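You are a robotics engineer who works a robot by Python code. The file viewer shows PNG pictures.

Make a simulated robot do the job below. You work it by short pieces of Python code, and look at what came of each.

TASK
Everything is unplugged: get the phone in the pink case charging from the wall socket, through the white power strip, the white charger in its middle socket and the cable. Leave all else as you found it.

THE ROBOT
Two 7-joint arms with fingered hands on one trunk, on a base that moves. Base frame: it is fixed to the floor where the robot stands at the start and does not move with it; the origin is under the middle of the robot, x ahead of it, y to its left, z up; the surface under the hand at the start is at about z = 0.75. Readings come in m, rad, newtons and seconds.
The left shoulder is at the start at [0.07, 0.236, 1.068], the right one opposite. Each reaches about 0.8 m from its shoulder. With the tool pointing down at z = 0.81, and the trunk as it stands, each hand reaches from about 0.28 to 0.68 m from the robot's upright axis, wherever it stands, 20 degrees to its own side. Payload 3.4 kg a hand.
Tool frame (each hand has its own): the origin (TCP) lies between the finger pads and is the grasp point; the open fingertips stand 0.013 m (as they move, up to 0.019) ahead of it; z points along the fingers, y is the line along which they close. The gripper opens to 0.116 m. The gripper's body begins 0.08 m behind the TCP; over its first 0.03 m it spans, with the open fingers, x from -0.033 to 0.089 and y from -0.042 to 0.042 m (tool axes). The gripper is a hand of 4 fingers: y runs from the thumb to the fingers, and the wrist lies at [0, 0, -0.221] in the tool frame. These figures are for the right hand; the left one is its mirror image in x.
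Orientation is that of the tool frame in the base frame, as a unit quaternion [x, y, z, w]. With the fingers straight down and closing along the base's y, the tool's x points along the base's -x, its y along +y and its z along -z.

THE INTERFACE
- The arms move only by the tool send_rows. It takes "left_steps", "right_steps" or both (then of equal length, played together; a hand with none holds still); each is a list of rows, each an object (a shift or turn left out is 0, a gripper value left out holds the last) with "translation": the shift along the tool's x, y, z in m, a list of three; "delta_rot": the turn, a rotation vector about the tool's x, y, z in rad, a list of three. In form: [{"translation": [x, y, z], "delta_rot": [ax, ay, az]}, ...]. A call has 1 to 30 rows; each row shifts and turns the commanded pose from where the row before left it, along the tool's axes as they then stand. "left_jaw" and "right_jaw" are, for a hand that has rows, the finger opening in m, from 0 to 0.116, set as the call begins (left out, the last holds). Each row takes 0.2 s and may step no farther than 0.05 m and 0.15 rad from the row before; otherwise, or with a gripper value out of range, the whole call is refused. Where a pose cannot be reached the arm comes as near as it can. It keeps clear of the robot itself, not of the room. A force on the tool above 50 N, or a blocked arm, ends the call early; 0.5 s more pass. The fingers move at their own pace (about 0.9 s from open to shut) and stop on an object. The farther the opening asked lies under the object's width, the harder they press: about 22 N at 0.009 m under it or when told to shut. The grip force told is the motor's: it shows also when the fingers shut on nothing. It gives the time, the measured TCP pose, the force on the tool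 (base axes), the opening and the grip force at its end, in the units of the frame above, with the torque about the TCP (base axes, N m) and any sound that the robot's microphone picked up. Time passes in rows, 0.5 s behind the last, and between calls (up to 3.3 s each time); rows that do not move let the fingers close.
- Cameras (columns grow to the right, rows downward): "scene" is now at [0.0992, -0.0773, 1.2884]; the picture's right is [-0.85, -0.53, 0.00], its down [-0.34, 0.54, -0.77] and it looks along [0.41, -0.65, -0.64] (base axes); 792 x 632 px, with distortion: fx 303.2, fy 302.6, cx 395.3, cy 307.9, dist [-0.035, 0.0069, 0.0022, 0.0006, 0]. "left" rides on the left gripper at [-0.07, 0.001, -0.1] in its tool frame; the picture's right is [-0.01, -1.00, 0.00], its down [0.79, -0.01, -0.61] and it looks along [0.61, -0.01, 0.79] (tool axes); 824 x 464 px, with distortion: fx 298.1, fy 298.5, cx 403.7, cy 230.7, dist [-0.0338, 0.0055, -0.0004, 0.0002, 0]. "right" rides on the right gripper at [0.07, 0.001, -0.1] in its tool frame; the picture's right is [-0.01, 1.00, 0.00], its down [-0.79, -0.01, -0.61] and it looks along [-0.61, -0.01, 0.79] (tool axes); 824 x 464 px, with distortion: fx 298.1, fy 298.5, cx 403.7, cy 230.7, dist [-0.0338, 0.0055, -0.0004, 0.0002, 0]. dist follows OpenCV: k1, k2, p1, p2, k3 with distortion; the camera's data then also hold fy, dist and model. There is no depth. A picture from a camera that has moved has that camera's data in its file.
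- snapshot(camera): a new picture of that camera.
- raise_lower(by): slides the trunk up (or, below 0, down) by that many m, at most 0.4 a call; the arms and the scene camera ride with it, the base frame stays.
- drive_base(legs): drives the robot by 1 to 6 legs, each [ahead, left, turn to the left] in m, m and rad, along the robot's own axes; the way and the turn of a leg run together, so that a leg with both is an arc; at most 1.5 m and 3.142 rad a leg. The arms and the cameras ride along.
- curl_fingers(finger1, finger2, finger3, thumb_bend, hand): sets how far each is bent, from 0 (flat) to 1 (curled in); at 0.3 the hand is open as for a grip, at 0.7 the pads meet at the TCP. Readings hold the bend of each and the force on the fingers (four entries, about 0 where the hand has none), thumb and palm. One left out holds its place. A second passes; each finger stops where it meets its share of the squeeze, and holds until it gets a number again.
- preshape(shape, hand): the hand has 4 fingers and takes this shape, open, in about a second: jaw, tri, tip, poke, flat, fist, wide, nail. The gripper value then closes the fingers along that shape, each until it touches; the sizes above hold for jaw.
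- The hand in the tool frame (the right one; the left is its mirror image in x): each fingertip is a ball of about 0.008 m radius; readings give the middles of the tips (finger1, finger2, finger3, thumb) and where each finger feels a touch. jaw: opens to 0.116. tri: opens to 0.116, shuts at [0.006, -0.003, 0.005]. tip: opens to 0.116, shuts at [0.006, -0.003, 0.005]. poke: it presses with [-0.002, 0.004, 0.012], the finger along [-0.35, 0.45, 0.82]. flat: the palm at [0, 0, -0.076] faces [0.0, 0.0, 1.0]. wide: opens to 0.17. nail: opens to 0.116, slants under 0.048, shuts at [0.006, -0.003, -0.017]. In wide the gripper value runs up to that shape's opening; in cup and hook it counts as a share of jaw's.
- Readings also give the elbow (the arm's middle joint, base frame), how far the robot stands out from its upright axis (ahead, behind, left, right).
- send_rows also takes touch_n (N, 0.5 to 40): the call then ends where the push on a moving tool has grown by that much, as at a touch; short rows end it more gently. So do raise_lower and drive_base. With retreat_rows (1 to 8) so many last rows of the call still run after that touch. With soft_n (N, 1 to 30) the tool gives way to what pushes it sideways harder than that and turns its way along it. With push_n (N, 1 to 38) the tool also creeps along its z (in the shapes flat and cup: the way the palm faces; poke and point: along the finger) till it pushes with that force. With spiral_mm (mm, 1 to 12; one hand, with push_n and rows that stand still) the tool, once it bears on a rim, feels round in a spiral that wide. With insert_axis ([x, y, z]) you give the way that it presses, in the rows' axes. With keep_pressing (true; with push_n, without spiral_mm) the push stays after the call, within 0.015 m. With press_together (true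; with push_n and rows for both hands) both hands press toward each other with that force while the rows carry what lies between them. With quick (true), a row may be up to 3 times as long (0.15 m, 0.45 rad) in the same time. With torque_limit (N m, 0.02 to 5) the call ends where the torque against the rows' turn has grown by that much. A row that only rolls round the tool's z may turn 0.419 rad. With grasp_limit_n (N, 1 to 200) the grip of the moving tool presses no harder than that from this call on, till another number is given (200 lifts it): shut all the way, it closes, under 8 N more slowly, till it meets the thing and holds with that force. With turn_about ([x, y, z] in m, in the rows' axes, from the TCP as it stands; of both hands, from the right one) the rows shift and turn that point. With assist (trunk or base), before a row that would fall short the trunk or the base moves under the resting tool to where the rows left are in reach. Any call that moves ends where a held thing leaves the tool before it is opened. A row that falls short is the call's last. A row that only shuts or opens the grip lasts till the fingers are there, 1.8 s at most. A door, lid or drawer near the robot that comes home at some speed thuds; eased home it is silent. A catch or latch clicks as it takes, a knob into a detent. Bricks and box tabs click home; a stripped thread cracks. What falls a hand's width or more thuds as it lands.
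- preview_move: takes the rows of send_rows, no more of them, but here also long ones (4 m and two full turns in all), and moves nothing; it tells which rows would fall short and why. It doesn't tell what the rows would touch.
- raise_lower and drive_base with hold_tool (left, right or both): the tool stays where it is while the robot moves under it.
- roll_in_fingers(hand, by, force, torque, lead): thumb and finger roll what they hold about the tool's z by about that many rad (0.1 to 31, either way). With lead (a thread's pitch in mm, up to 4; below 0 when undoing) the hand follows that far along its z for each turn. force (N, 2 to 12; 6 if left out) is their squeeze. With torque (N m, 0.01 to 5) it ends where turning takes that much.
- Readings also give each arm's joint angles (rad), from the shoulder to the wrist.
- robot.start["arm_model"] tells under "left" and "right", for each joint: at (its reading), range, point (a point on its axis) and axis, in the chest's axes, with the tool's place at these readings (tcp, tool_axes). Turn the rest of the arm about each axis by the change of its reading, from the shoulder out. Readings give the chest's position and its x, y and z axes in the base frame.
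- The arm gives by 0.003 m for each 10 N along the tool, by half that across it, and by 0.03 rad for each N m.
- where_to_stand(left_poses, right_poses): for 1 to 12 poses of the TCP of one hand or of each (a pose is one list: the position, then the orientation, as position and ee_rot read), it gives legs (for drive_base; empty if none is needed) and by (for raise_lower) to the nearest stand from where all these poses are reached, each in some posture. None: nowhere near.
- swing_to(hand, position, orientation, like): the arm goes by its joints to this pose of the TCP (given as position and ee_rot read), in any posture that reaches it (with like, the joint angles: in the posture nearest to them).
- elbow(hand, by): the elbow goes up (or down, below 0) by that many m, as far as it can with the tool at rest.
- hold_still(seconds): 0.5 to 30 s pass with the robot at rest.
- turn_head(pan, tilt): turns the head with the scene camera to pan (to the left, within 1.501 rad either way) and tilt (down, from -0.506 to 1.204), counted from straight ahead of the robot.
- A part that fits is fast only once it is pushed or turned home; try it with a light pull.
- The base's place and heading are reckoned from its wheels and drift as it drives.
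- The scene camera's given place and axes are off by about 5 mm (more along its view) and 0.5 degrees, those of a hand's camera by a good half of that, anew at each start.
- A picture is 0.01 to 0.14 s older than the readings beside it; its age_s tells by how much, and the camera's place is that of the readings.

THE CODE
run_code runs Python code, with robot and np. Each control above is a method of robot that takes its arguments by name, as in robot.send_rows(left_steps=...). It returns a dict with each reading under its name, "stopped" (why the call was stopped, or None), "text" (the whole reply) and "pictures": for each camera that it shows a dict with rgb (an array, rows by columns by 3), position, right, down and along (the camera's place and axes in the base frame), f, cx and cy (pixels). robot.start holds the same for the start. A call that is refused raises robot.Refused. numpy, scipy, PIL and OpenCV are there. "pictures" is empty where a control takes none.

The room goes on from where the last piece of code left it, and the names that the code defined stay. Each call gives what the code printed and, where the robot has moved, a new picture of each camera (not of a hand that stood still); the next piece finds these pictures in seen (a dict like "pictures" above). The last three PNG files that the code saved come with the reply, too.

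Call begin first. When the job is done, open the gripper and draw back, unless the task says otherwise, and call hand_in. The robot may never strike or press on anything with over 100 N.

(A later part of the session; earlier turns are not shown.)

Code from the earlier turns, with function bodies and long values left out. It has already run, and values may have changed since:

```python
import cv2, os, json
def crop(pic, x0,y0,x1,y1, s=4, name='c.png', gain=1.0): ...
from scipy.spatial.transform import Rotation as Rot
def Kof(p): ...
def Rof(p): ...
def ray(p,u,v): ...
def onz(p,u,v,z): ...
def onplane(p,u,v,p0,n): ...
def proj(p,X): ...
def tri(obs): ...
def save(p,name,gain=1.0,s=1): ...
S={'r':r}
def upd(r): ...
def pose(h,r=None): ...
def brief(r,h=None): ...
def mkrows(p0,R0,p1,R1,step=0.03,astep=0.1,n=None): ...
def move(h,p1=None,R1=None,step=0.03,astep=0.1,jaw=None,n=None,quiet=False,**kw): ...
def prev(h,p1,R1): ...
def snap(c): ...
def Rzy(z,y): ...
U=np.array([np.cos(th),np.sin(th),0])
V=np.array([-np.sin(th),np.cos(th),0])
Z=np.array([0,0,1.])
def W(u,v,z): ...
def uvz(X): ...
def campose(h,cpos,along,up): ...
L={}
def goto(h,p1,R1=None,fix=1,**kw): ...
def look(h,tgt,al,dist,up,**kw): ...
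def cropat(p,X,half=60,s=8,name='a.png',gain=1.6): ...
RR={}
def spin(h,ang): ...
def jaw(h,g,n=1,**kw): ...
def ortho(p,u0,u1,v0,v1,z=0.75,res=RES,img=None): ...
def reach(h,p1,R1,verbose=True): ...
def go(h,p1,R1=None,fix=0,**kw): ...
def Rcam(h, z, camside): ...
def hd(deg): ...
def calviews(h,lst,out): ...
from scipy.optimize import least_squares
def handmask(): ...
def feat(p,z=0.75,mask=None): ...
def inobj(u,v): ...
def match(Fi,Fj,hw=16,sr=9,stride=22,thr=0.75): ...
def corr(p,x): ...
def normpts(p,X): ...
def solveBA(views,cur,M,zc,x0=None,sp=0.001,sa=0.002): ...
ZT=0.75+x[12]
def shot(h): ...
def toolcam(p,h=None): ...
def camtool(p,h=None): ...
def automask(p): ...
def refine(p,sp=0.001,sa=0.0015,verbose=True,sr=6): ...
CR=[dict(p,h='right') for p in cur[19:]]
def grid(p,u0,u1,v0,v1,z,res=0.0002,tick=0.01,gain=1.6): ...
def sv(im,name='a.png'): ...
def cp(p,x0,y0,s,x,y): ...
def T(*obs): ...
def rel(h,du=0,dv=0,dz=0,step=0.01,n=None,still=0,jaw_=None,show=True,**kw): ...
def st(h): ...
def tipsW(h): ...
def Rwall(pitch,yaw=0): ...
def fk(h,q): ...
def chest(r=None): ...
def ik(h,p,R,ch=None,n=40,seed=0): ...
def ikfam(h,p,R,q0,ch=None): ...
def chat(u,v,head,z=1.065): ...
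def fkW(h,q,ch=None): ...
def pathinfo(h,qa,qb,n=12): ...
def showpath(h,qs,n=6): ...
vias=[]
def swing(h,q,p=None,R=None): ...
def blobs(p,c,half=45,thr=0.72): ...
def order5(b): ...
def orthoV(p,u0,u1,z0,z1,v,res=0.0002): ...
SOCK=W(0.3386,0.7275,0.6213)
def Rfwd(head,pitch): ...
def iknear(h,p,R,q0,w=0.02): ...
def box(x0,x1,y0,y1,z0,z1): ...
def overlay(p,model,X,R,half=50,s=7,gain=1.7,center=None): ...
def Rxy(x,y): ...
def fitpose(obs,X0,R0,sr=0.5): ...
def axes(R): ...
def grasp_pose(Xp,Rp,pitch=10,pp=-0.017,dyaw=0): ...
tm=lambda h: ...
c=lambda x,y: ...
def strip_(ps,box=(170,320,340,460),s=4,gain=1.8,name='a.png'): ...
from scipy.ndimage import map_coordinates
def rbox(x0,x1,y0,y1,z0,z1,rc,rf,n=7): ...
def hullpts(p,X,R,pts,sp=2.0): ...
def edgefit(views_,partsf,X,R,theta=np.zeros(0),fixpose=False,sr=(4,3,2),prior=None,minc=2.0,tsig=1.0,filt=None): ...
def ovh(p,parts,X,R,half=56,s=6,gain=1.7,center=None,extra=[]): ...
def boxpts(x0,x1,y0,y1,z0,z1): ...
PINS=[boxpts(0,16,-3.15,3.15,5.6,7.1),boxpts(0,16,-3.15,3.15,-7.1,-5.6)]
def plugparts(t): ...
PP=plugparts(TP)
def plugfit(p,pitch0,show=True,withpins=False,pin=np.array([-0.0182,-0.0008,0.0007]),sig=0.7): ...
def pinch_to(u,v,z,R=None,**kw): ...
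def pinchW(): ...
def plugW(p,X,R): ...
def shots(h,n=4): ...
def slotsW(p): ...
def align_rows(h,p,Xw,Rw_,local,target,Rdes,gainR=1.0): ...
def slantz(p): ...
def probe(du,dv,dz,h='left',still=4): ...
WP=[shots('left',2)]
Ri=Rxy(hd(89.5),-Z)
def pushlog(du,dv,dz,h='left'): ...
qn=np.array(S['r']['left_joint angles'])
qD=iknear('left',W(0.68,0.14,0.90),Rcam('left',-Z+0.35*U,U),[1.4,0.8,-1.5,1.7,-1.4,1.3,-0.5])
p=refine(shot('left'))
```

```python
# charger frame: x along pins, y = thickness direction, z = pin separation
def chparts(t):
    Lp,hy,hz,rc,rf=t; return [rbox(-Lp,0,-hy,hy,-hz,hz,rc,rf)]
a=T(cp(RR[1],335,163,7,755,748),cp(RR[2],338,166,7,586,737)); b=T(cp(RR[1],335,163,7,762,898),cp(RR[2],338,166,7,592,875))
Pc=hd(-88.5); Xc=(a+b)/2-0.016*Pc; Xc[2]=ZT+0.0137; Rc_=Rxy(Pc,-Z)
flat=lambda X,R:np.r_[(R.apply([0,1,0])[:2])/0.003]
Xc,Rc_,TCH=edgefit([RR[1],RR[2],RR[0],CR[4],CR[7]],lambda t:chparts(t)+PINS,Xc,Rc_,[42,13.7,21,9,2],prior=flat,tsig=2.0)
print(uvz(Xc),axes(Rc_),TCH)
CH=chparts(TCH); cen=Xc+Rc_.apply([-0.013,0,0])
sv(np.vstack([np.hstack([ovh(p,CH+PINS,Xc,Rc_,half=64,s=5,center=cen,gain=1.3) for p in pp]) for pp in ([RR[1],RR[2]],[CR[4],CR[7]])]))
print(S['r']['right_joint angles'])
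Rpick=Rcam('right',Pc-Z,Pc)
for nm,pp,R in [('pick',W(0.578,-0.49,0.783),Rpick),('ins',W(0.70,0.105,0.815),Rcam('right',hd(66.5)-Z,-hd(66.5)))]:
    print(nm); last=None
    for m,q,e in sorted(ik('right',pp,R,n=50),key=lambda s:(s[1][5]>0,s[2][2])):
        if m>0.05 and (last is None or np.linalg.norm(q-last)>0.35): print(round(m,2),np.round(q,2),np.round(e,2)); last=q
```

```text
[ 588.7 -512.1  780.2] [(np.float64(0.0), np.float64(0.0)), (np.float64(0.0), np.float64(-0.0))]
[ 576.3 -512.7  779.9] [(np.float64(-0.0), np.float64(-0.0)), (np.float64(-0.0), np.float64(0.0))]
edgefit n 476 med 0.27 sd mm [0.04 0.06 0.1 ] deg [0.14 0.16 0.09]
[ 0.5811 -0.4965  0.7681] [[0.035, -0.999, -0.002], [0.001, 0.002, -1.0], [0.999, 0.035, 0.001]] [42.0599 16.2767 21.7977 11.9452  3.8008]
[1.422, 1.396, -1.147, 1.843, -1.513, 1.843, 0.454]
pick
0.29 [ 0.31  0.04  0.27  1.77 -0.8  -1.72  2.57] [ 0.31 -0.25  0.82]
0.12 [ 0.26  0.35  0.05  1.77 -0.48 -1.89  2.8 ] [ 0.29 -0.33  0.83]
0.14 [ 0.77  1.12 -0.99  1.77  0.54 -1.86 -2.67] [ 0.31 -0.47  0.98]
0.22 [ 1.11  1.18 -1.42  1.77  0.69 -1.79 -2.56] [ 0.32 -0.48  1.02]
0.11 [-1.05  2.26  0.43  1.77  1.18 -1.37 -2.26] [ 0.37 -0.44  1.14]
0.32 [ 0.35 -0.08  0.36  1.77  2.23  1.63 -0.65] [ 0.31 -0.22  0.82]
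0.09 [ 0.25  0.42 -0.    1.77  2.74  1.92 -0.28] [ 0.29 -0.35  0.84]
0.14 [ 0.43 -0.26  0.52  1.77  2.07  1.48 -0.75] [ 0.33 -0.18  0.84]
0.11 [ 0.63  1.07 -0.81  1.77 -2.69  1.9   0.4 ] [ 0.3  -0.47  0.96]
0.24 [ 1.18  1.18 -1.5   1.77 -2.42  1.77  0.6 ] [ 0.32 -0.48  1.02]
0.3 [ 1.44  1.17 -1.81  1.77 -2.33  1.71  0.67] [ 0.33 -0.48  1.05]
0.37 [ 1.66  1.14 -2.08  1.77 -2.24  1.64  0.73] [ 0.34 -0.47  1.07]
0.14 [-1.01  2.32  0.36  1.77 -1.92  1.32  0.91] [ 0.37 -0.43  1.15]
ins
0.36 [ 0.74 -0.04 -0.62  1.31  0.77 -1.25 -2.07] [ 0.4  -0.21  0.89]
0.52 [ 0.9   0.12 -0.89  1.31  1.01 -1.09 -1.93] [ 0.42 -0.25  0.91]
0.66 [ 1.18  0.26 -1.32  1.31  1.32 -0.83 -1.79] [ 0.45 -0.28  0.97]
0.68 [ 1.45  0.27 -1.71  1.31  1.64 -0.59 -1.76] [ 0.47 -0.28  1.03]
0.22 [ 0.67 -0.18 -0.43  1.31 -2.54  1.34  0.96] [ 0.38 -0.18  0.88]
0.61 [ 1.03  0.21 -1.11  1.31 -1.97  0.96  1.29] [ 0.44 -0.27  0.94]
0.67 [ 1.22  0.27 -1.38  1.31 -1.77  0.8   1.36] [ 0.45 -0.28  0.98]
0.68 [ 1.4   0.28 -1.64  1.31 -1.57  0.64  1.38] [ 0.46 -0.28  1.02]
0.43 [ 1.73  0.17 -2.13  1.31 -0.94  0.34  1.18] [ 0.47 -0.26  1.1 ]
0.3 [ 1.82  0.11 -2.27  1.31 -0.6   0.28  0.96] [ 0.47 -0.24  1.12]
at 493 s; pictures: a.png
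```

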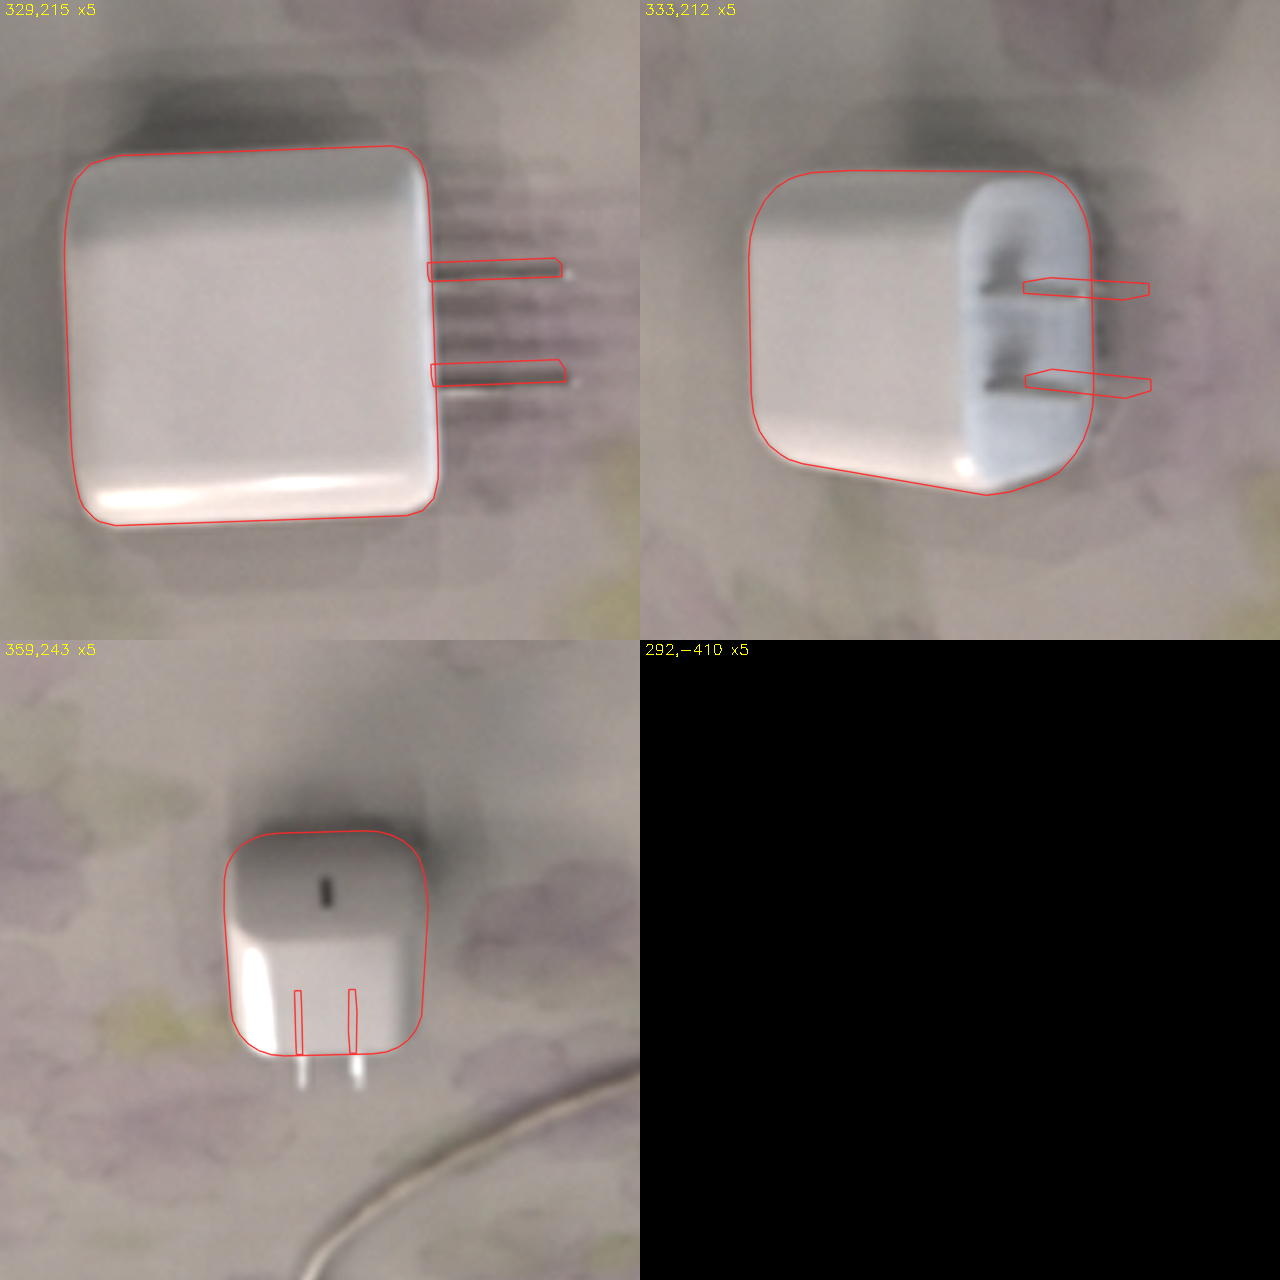

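```python
def chp(t):
    Lp,hy,hz,rc,rf,off=t; return [rbox(-Lp,0,-hy,hy,-hz,hz,rc,rf)]+[q+[0,off/1000,0] for q in PINS]
print(1000*Rc_.inv().apply(a-Xc),1000*Rc_.inv().apply(b-Xc))
vs=[RR[1],RR[2],RR[0],CR[4],CR[0],CR[1],CR[2]]
vs=[p for p in vs if 280<proj(p,Xc)[0]<520 and 40<proj(p,Xc)[1]<340]; print(len(vs))
Xc,Rc_,TCH2=edgefit(vs,chp,Xc,Rc_,list(TCH)+[-8.8],prior=flat,tsig=1.0,sr=(2,1.5)); print(uvz(Xc),axes(Rc_),TCH2)
CH=chp(TCH2)
sv(np.hstack([ovh(p,CH,Xc,Rc_,half=60,s=4,center=cen,gain=1.3) for p in [RR[1],RR[2],CR[4]]]))
# strip top height from the old pose
Bs=[]
for p,c0 in ((L[3],W(0.72,0.117,0.781)),(L[6],W(0.72,0.117,0.781)),(L[4],W(0.72,0.117,0.781)),(L[5],W(0.72,0.117,0.781))):
    bb=blobs(p,proj(p,c0),28,thr=0.7); Xs=np.array([uvz(onz(p,*k,0.781)) for k in bb]); print(np.round(Xs[:,:2]*1000,1).tolist()); Bs.append((p,bb,Xs))
for tgt in ([0.725,0.125],[0.7265,0.1075],[0.720,0.1085]):
    T(*[(p,*bb[np.argmin(np.linalg.norm(Xs[:,:2]-tgt,axis=1))]) for p,bb,Xs in Bs])
```

```text
[ 15.8079 -12.0901   6.9701] [ 15.9861 -11.8379  -5.3602]
4
edgefit n 479 med 0.16 sd mm [0.03 0.05 0.1 ] deg [0.14 0.15 0.08]
[ 0.5817 -0.4965  0.7681] [[0.048, -0.999, -0.002], [-0.002, 0.002, -1.0], [0.999, 0.048, -0.002]] [42.1292 16.5021 21.6501 10.9837  4.2583 -6.5325]
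[[726.5, 107.7], [725.0, 125.1], [720.0, 108.6], [710.1, 122.9]]
[[726.4, 107.1], [724.8, 124.5], [719.8, 108.3], [713.8, 105.2], [709.9, 122.5]]
[[726.6, 106.9], [725.1, 124.4], [720.1, 108.0], [714.0, 105.0], [710.2, 122.1]]
[[726.4, 106.7], [724.1, 122.2], [719.8, 107.8], [713.8, 105.0], [710.2, 121.8]]
[725.1 124.8 779.9] [(np.float64(0.5), np.float64(-0.1)), (np.float64(-0.3), np.float64(0.2)), (np.float64(0.8), np.float64(0.9)), (np.float64(-2.6), np.float64(-1.4))]
[726.6 107.3 780.6] [(np.float64(0.5), np.float64(-0.1)), (np.float64(-0.3), np.float64(-0.1)), (np.float64(-0.0), np.float64(0.3)), (np.float64(-0.2), np.float64(-0.1))]
[720.  108.4 780.6] [(np.float64(0.3), np.float64(-0.1)), (np.float64(-0.2), np.float64(-0.1)), (np.float64(-0.1), np.float64(0.4)), (np.float64(-0.2), np.float64(-0.2))]
at 493 s; pictures: a.png
```

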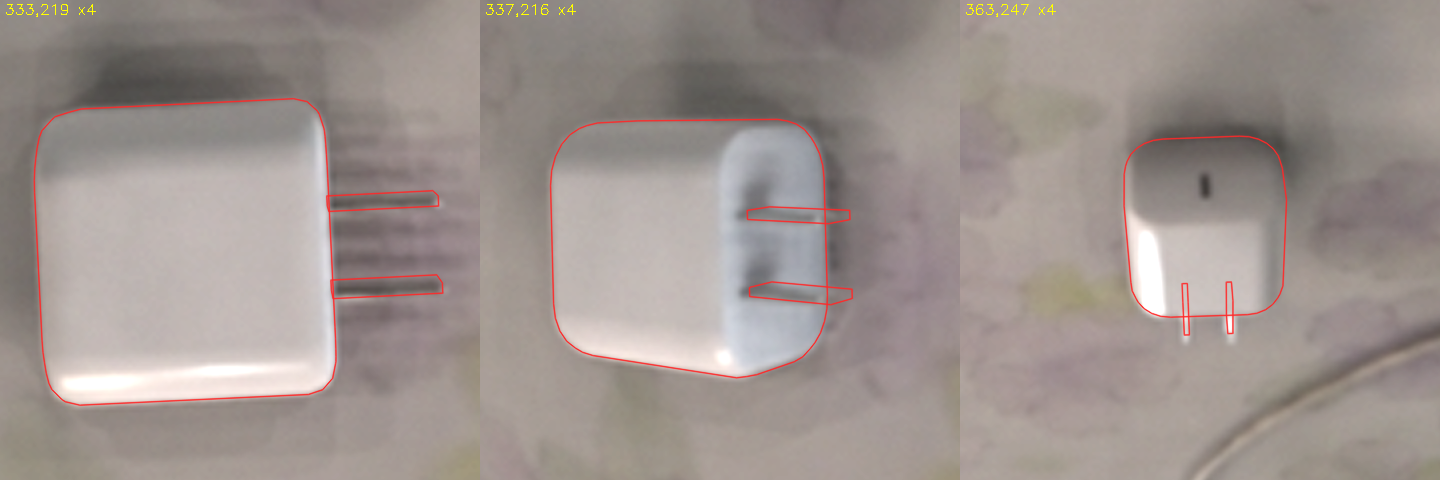

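```python
TCH2[5]=-8.8; CH=chp(TCH2)
Pc=Rc_.apply([1,0,0]); Pc[2]=0
Rpick=Rcam('right',Pc-Z,Pc); RP_T=np.array([-0.019,0,0.0045])
pinc=Xc+Rc_.apply([-0.027,-0.002,0])
r=jaw('right',0.07)
go('right',pinc-Rpick.apply(RP_T)+0.10*Z,Rpick); print(S['r']['right_joint angles'])
go('right',pinc-Rpick.apply(RP_T)+0.035*Z,Rpick)
p=refine(shot('right')); RR[8]=p
sv(ovh(p,CH,Xc,Rc_,half=100,s=4,center=cen,gain=1.3))
```

```text
right at [ 0.5801 -0.4784  0.8882] err mm [-0.8  1.3  1.4] ang [-0.003 -0.001 -0.003] F [-0.2, -0.1, 0.9] stop None
[1.344, 1.23, -1.384, 1.899, -2.335, 1.991, 0.463]
right at [ 0.5801 -0.4796  0.8197] err mm [-0.8  0.1 -2.1] ang [ 0.002 -0.001  0.004] F [-0.4, -0.3, 0.5] stop None
refine n 75 shift [-0.2 -0.6  0.5  0.7 -0.1 -0.5] med 0.08
at 497 s; pictures: scene, right, a.png
```

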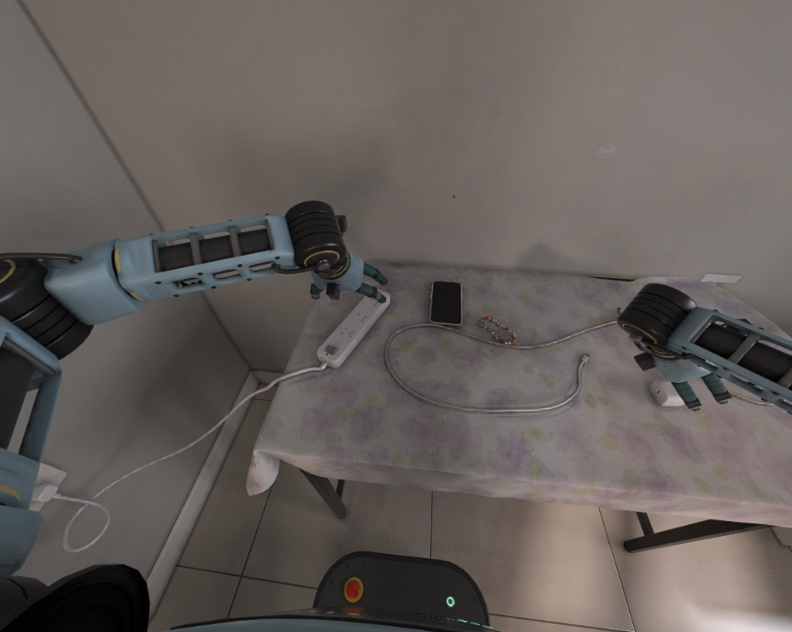

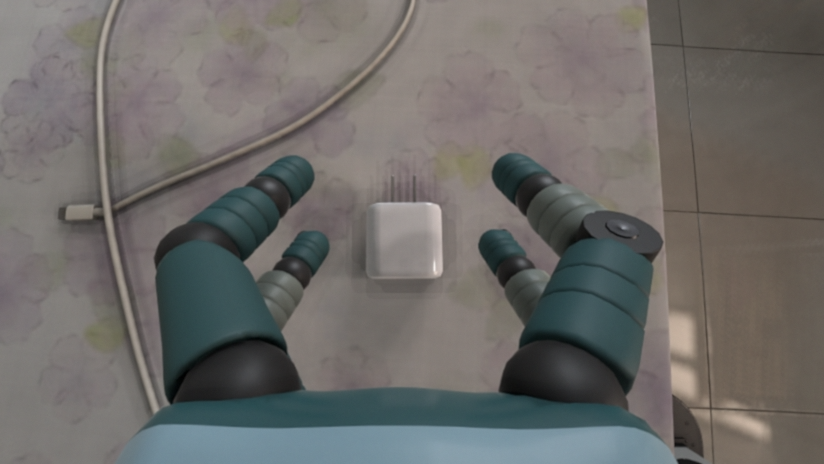

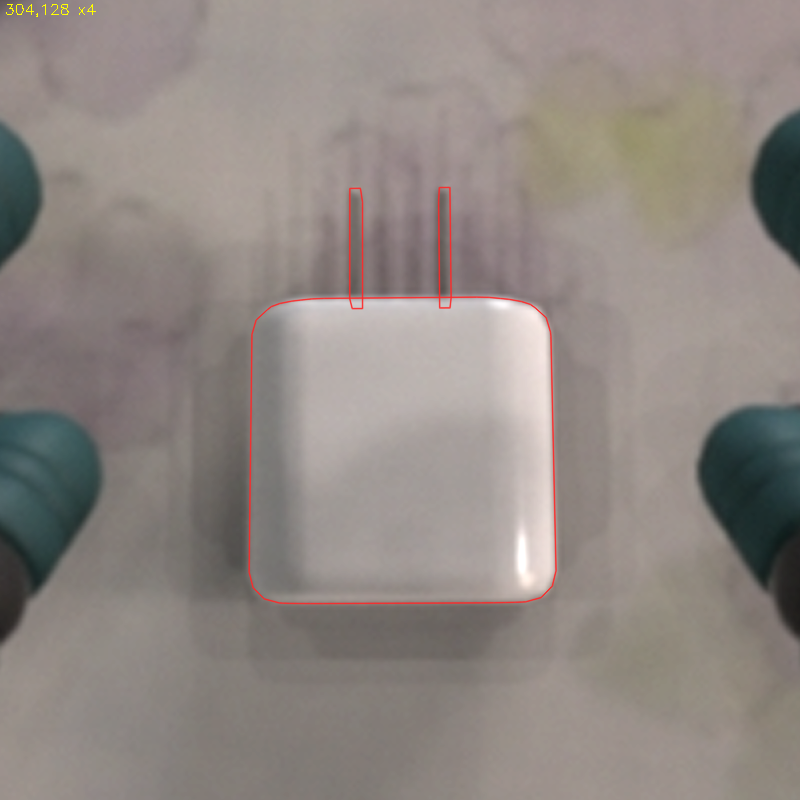

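```python
pt,Rt=camtool(p); e=uvz(pinc-(pt+Rt.apply(RP_T))); print(e)
rel('right',*e,step=0.007,still=1,touch_n=4)
p=refine(shot('right')); pt,Rt=camtool(p); print(np.round(1000*Rc_.inv().apply(pt+Rt.apply(p['tips'])-Xc),1))
r=upd(robot.send_rows(right_steps=[{}]*8,right_jaw=0.0,grasp_limit_n=7)); st('right')
r=upd(robot.send_rows(right_steps=[{}]*4,right_jaw=0.0,grasp_limit_n=200)); st('right')
r=upd(robot.curl_fingers(finger1=0.32,thumb_bend=0.32,hand='right')); 
r=upd(robot.curl_fingers(finger1=0.32,thumb_bend=0.32,hand='right')); st('right')
rel('right',0,0,0.03,step=0.006,still=2)
```

```text
[-0.0001  0.0002 -0.0336]
right uvz=[ 580.3 -479.2  786.1] F=[-0.5  0.2 -0.5] T=[ 0.02  0.01 -0.04] gap=0.0687 gf=0.1 ff=[0.0, 0.0, 0.1, 0.1, 0.1, 0.1] stop=None
refine n 50 shift [ 0.2  0.2  0.3  1.7 -0.8 -0.8] med 0.1
[[ -0.3 -27.8 -42.7]
 [-27.4  -1.5 -42.8]
 [-27.4  -1.6  43.2]
 [ -0.2 -27.5  42.3]]
right uvz=[ 580.1 -478.8  786. ] F=[-0.1 -0.  -0.1] T=[ 0.03 -0.01  0.02] gap=0.0105 gf=7.1 ff=[0.0, 6.0, 6.0, 0.0, 0.1, 0.1] stop=None
     right_touch : [None, [-0.0193, 0.0223, 0.0034], [-0.0186, -0.0208, 0.0036], None]
right uvz=[ 580.1 -478.8  786. ] F=[ 0.2 -0.2 -0.5] T=[ 0.03 -0.01  0.01] gap=0.01 gf=21.9 ff=[0.1, 19.3, 19.4, 0.1, 0.1, 0.1] stop=None
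     right_touch : [None, [-0.0192, 0.0221, 0.0041], [-0.0191, -0.0209, 0.0044], None]
right uvz=[ 580.1 -478.8  786. ] F=[-0.  -0.3 -0.1] T=[-0.03 -0.02 -0.01] gap=0.1084 gf=19.3 ff=[0.1, 19.4, 19.4, 0.0, 0.0, 0.0] stop=None
     right_touch : [None, [-0.0198, 0.0226, 0.0038], [-0.0193, -0.0212, 0.0044], None]
right uvz=[ 581.4 -478.1  816.1] F=[-0.  -0.3 -0. ] T=[ 0.   -0.01  0.  ] gap=0.1091 gf=19.1 ff=[0.0, 19.5, 19.4, 0.0, 0.0, 0.1] stop=None
     right_touch : [None, [-0.0187, 0.0227, 0.0037], [-0.0188, -0.0207, 0.0045], None]
at 511 s; pictures: scene, right
```

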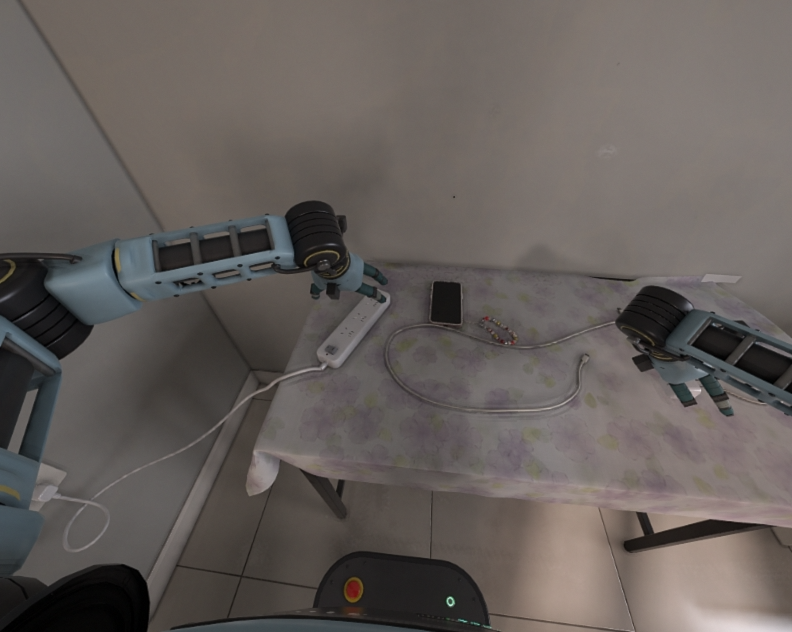

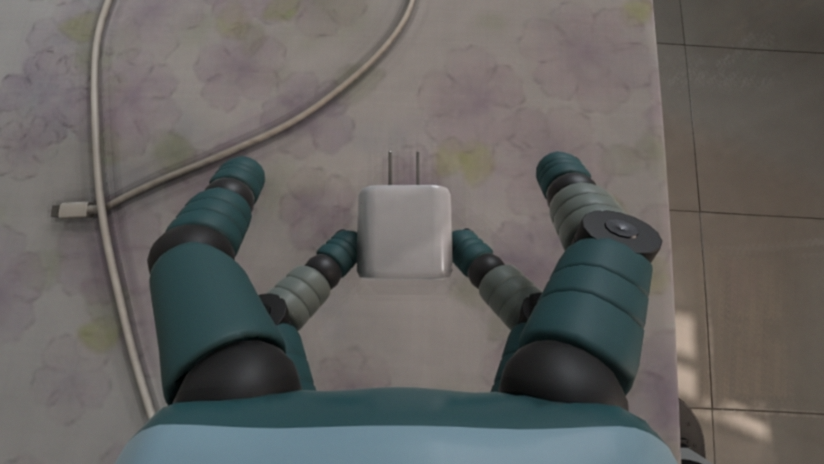

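```python
CX=Rt.inv().apply(Xc-pt); CRt=Rt.inv()*Rc_; print(CX*1000,np.round(CRt.as_matrix().T,3))
c0=shots('right',2); i0=ovh(toolcam(c0),CH,CX,CRt,half=80,s=4,center=CX+CRt.apply([-0.01,0,0]),gain=1.3)
ZS=0.7806
def stripslots(p,guess,thr=0.8):
    bb=blobs(p,proj(p,guess),30,thr=thr); Xs=np.array([uvz(onz(p,*k,ZS)) for k in bb]); print(np.round(Xs[:,:2]*1000,1).tolist()); return Xs
for g in [(0.754,0.105),(0.706,0.126),(0.661,0.146)]: stripslots(L[7],W(*g,ZS))
go('left',W(0.60,0.30,0.93),Rcam('left',-Z+0.3*U,U))
go('right',W(0.60,-0.40,0.88),Rcam('right',-Z-0.5*V,-V))
Rins=Rxy(-Z,hd(66.0))*CRt.inv(); print(axes(Rins))
go('right',W(0.66,-0.05,0.90),Rins,step=0.02); print(S['r']['right_joint angles']); st('right')
c1=shots('right',2); i1=ovh(toolcam(c1),CH,CX,CRt,half=80,s=4,center=CX+CRt.apply([-0.01,0,0]),gain=1.3)
sv(np.hstack([i0,i1]))
```

```text
[-1.1756  0.1982 24.4717] [[ 0.705 -0.001  0.71 ]
 [-0.71   0.007  0.705]
 [-0.006 -1.     0.004]]
[[767.1, 110.9], [759.0, 95.3], [753.9, 99.7], [753.2, 116.8], [747.3, 100.5], [745.2, 84.2]]
[[719.4, 131.7], [711.3, 116.2], [706.2, 120.6], [705.5, 137.9], [699.8, 121.5], [698.1, 104.8]]
[[674.5, 151.4], [666.4, 135.9], [661.3, 140.3], [660.6, 157.5], [654.6, 140.9], [654.0, 124.0]]
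left at [0.6023 0.2992 0.9314] err mm [ 2.3 -0.8  1.4] ang [ 0.002 -0.     0.004] F [0.6, -0.2, 1.0] stop None
right at [ 0.5996 -0.4015  0.8809] err mm [-0.4 -1.5  0.9] ang [-0.003  0.002 -0.002] F [0.3, -0.2, 0.3] stop None
[[-0.294, -0.646, -0.705], [-0.911, 0.413, 0.001], [0.29, 0.642, -0.71]]
right at [ 0.6607 -0.0501  0.8983] err mm [ 0.7 -0.1 -1.7] ang [ 0.003 -0.002 -0.001] F [-0.1, -0.1, -0.8] stop None
[1.068, 0.761, -0.986, 1.829, -1.696, 1.098, 1.325]
right uvz=[660.7 -50.1 898.3] F=[-0.1 -0.1 -0.8] T=[-0.02 -0.03 -0.03] gap=0.109 gf=19.1 ff=[0.0, 19.3, 19.2, 0.0, 0.1, 0.0] stop=None
     right_touch : [None, [-0.0189, 0.0215, 0.0043], [-0.0191, -0.0218, 0.004], None]
at 519 s; pictures: scene, right, left, a.png
```

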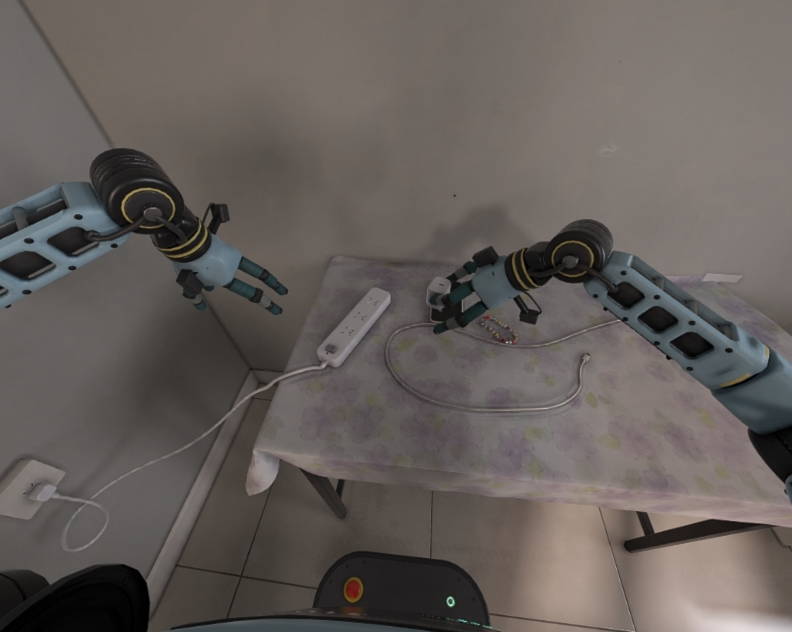

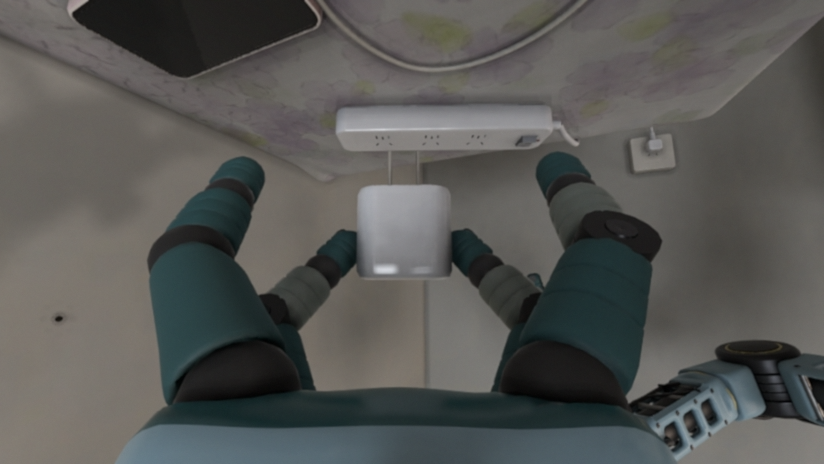

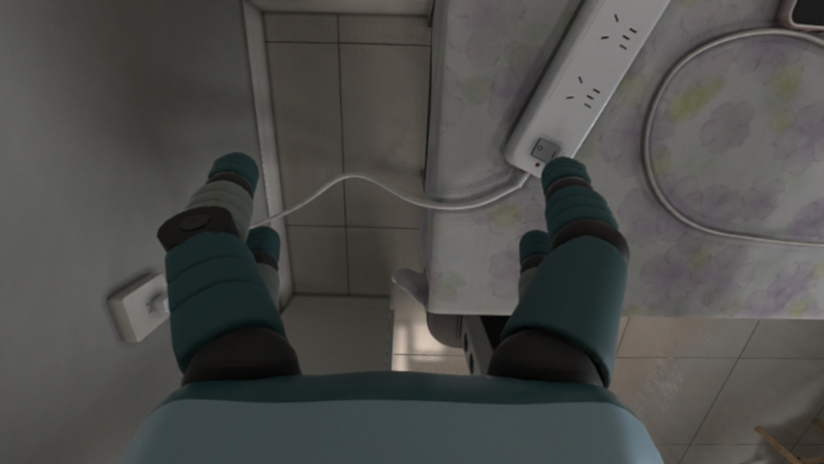

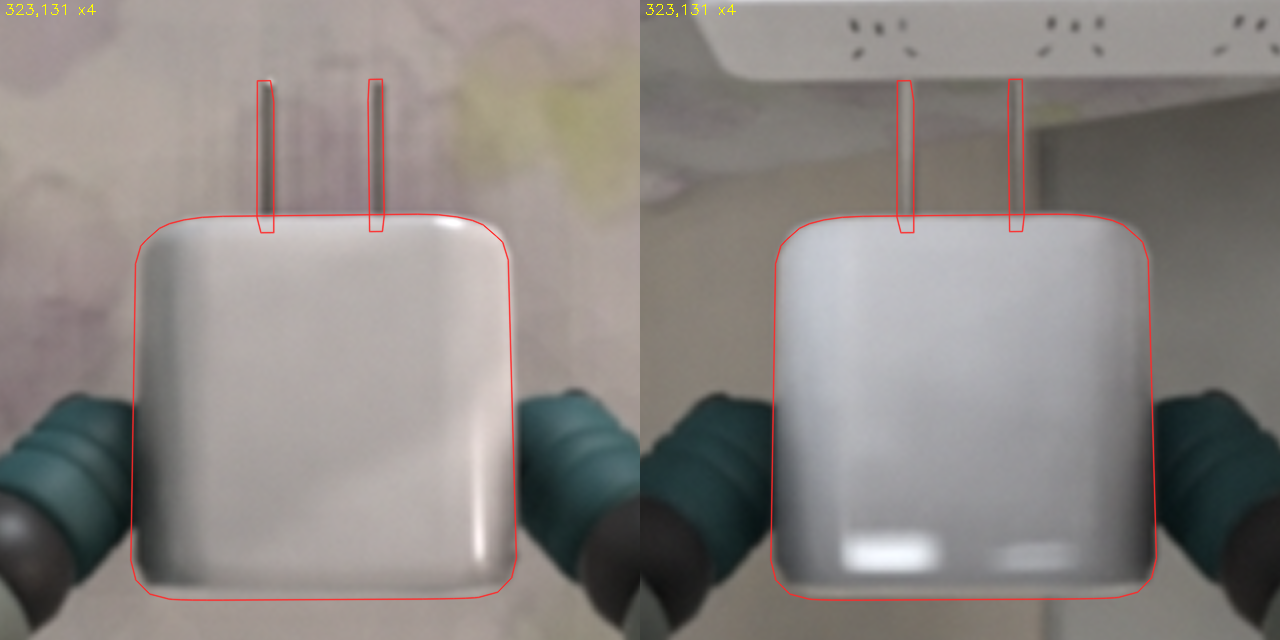

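```python
SM=W(0.70555,0.11885,ZS); AX=hd(-23.7); RdC=Rxy(-Z,hd(66.3))
CT=np.array([0.016,-0.0088,0])
Rins=RdC*CRt.inv()
go('right',SM+0.03*Z-Rins.apply(CX+CRt.apply(CT)),Rins,step=0.015)
def chW(p):
    pt,Rt=camtool(p); Xw=pt+Rt.apply(CX); Rw=Rt*CRt; d=Xw+Rw.apply(CT)-SM
    print('tip-slot (axis,across,z) mm',np.round(1000*np.array([d@AX,d@hd(66.3),d[2]]),1),'rot err deg',np.round(np.degrees(uvz((Rw*RdC.inv()).as_rotvec())),1)); return Xw,Rw
p=refine(shots('right',2)); Xw,Rw_=chW(p); stripslots(p,SM+0.008*hd(66.3))
rows=align_rows('right',p,Xw,Rw_,CT,SM+0.005*Z,RdC)
r=upd(robot.send_rows(right_steps=rows+[{}]*2,touch_n=3)); st('right')
p=refine(shots('right',3)); Xw,Rw_=chW(p)
def slotlines(c,ax,ac):
    out=[]
    for s_ in (-1,1): out+=[(c+s_*0.00635*ax-0.0035*ac,c+s_*0.00635*ax+0.0035*ac)]
    return out
im=overlay(p,slotlines(SM,AX,hd(66.3)),np.zeros(3),Rot.identity(),half=36,s=9,center=SM,gain=1.6)
sv(np.hstack([overlay(p,[],np.zeros(3),Rot.identity(),half=36,s=9,center=SM,gain=1.6),im]))
```

```text
right at [0.7034 0.111  0.8431] err mm [ 1.5  0.6 -0. ] ang [0.004 0.001 0.005] F [0.0, -0.2, -0.7] stop None
refine: too few 1
tip-slot (axis,across,z) mm [ 1.4  2.5 32.2] rot err deg [ 0.1  0.1 -0.2]
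[[715.3, 121.3], [703.3, 126.4], [710.3, 126.0], [723.7, 137.3], [709.7, 143.5]]
shift mm [ -2.3  -1.7 -27.2] turn deg [-0.1 -0.1  0.2]
right uvz=[699.8 108.4 815.7] F=[ 0.2  0.3 -0.6] T=[-0.    0.01 -0.01] gap=0.109 gf=19.1 ff=[0.0, 19.4, 19.4, 0.0, 0.0, 0.0] stop=None
     right_touch : [None, [-0.019, 0.0218, 0.0045], [-0.0193, -0.021, 0.0035], None]
refine: too few 0
tip-slot (axis,across,z) mm [-1.4 -2.1  4.4] rot err deg [-0.1  0.2  0.3]
at 525 s; pictures: scene, right, a.png
```

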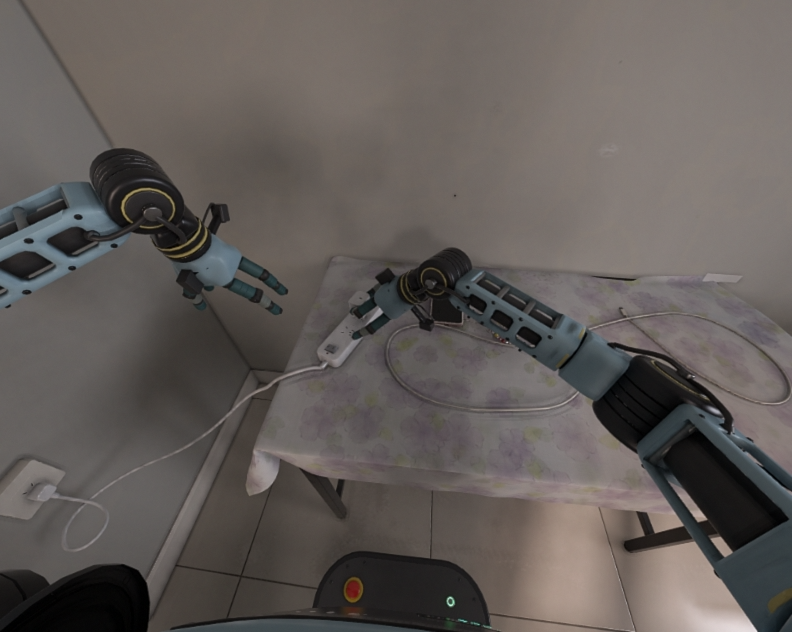

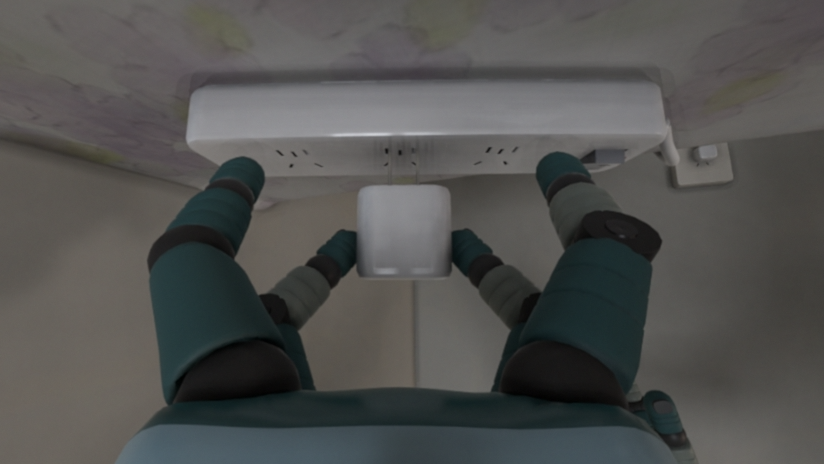

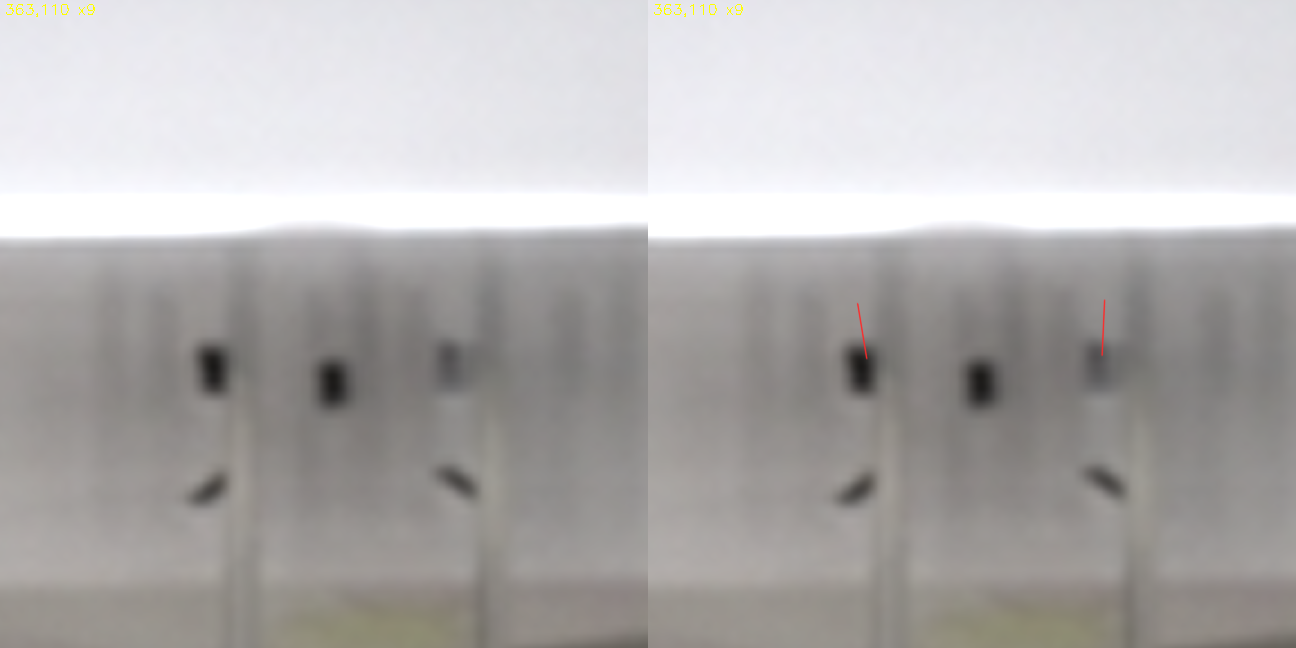

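```python
LM=np.array([[767.1,110.9],[759.0,95.3],[753.9,99.7],[753.2,116.8],[747.3,100.5],[719.4,131.7],[711.3,116.2],[706.2,120.6],[705.5,137.9],[699.8,121.5],[674.5,151.4],[666.4,135.9],[661.3,140.3],[660.6,157.5],[654.6,140.9]])/1000
LM=LM[:,0:1]*U+LM[:,1:2]*V+ZS*Z
def darkblobs(p,uvs,r=3,search=7):
    g=p['rgb'].astype(np.float32).mean(2); bg=cv2.medianBlur(np.clip(g,0,255).astype(np.uint8),13).astype(np.float32); d=np.clip(1-g/np.maximum(bg,1)-0.1,0,1)
    ds=cv2.GaussianBlur(d,(0,0),1.2); best=None
    for dx in np.arange(-search,search+.1,0.5):
        for dy in np.arange(-search,search+.1,0.5):
            sc=map_coordinates(ds,[uvs[:,1]+dy,uvs[:,0]+dx],order=1).sum()
            if best is None or sc>best[0]: best=(sc,dx,dy)
    out=[]; yy,xx=np.indices(d.shape)
    for u,v in uvs+best[1:]:
        c=np.array([u,v]); ok=False
        for it in range(3):
            x0,y0=int(c[0])-8,int(c[1])-8
            if x0<0 or y0<0 or x0+18>d.shape[1] or y0+18>d.shape[0]: break
            w=d[y0:y0+18,x0:x0+18]*((xx[y0:y0+18,x0:x0+18]-c[0])**2+(yy[y0:y0+18,x0:x0+18]-c[1])**2<(r+2.5)**2)
            ok=w.sum()>1.0 and w.max()>0.3
            if not ok: break
            c=np.array([(w*xx[y0:y0+18,x0:x0+18]).sum(),(w*yy[y0:y0+18,x0:x0+18]).sum()])/w.sum()
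        out.append(c if ok else [np.nan,np.nan])
    return np.array(out)
def locLM(p,LM,sp=0.003,sa=0.002):
    uv=darkblobs(p,proj(p,LM)); ok=~np.isnan(uv[:,0])
    def res(x):
        e=(proj(corr(p,x),LM[ok])-uv[ok]).ravel()/0.25
        return np.r_[np.sign(e)*np.sqrt(np.log1p(e*e)),x/([sp]*3+[sa]*3)]
    s0=least_squares(lambda x:np.r_[(proj(corr(p,x),LM[ok])-uv[ok]).ravel()/0.5,x/([sp]*3+[sa]*3)],np.zeros(6),x_scale=0.001)
    s=least_squares(res,s0.x,x_scale=0.001); sd=np.sqrt(np.diag(np.linalg.inv(s.jac.T@s.jac)))
    q=corr(p,s.x); print('locLM n',ok.sum(),'x',np.round(s.x*1000,1),'sd',np.round(sd*1000,1),'rms',np.round(np.sqrt(np.median((proj(q,LM[ok])-uv[ok])**2)),2)); return q
p=locLM(p,LM); Xw,Rw_=chW(p)
```

```text
locLM n 11 x [ 0.2 -1.4 -2.3  0.3  0.3  0.1] sd [0.3 0.3 0.2 1.9 1.8 0.9] rms 0.09
tip-slot (axis,across,z) mm [-1.6 -4.6  3.3] rot err deg [-0.1  0.2  0.3]
at 525 s; pictures: none, as the robot has not moved
```

```python
def chalign(dz):
    rows=align_rows('right',p,Xw,Rw_,CT,SM+dz*Z,RdC,gainR=0.5)
    return upd(robot.send_rows(right_steps=rows+[{}]*3))
chalign(0.003)
p=locLM(shots('right',3),LM); Xw,Rw_=chW(p)
q=toolcam(p); cen=CX+CRt.apply(CT)
sv(np.hstack([overlay(q,[],CX,CRt,half=36,s=9,center=cen,gain=1.6),ovh(q,CH,CX,CRt,half=36,s=9,center=cen,gain=1.6)]))
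```

```text
shift mm [ 3.4  3.6 -0.3] turn deg [ 0.1 -0.1 -0.2]
locLM n 10 x [ 0.8 -1.3 -1.9  0.5  0.   1.6] sd [0.3 0.3 0.2 1.9 1.7 1. ] rms 0.09
tip-slot (axis,across,z) mm [ 0.2 -0.4  2.2] rot err deg [-0.1 -0.2 -0.1]
at 526 s; pictures: scene, right, a.png
```

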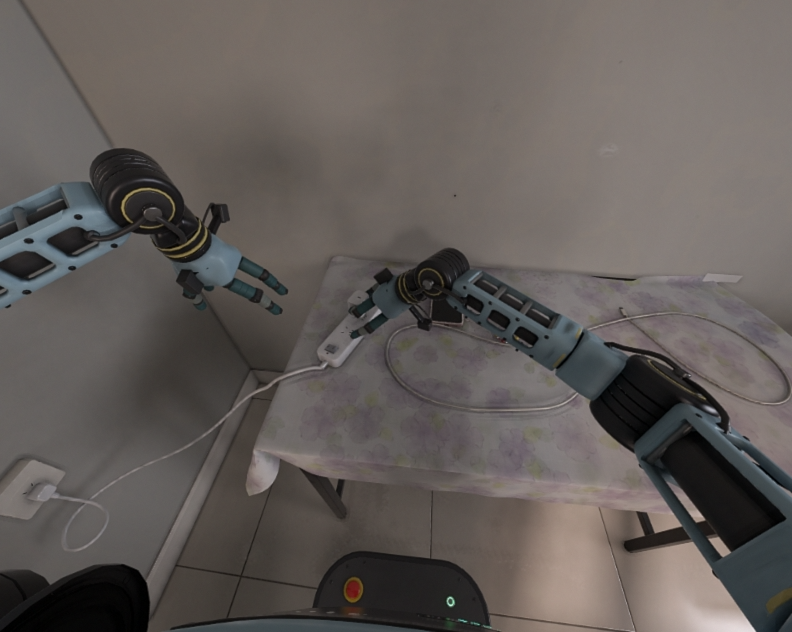

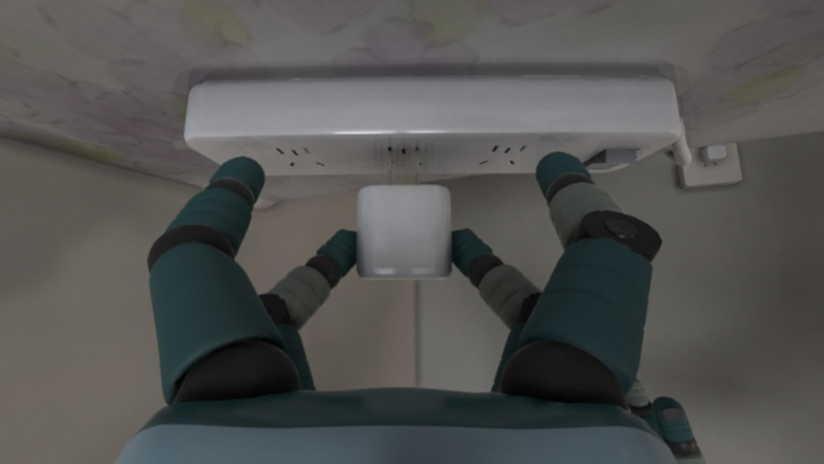

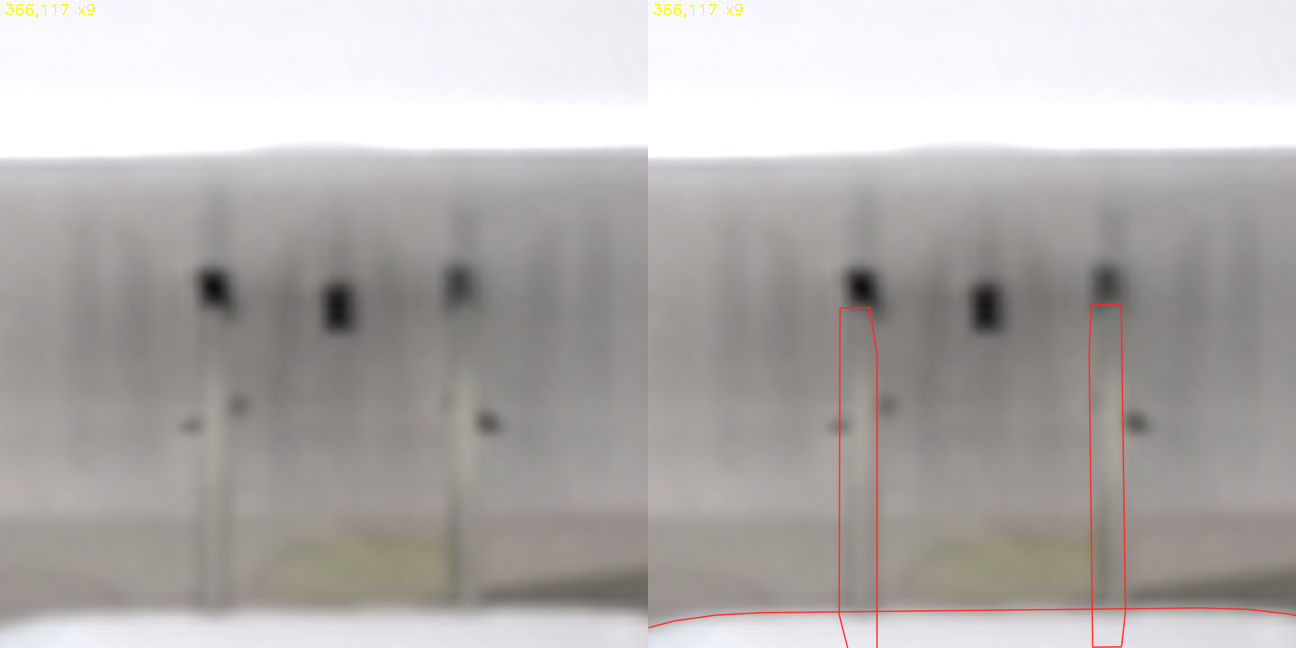

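```python
def chstep(da,dc,dz,**kw):
    d=uvz(da*AX+dc*hd(66.3)+dz*Z); r=rel('right',*d,step=0.0007,still=3,show=False,**kw); F=np.array(r.get('right_mean force',r['right_force']))
    print((da*1000,dc*1000,dz*1000),'F axis,across,z',np.round([F@AX,F@hd(66.3),F[2]],1),r['stopped'] and 'touch',r.get('heard'))
    p=locLM(shots('right',2),LM); chW(p); return p,F
p,F=chstep(0.0002,0.0003,0)
p,F=chstep(0,0,-0.003)
if F[2]<2: p,F=chstep(0,0,-0.002)
if F[2]<2: p,F=chstep(0,0,-0.002)
q=toolcam(p)
sv(np.hstack([overlay(q,[],CX,CRt,half=36,s=9,center=cen,gain=1.6),ovh(q,CH,CX,CRt,half=36,s=9,center=cen,gain=1.6)]))
```

```text
(0.2, 0.3, 0) F axis,across,z [ 0.2  0.3 -0.1] None None
locLM n 10 x [ 0.9 -1.7 -2.3  0.5 -0.1  1.3] sd [0.3 0.3 0.2 1.9 1.7 0.9] rms 0.09
tip-slot (axis,across,z) mm [-0.1  0.4  2.3] rot err deg [-0.2 -0.1 -0.1]
(0, 0, -3.0) F axis,across,z [ 0.2 -0.2 -0.6] None None
locLM n 10 x [ 0.7 -0.8 -3.7  0.2 -0.   1.1] sd [0.3 0.3 0.2 1.9 1.8 0.9] rms 0.07
tip-slot (axis,across,z) mm [0.5 0.1 0.7] rot err deg [-0.2 -0.2 -0.1]
(0, 0, -2.0) F axis,across,z [0.6 0.  3.3] None None
locLM n 11 x [ 0.4 -1.1 -2.4  0.5  0.4 -0.2] sd [0.3 0.3 0.2 1.9 1.8 0.9] rms 0.11
tip-slot (axis,across,z) mm [ 0.5  0.9 -0.2] rot err deg [-0.  -0.2 -0.2]
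at 530 s; pictures: scene, a.png
```

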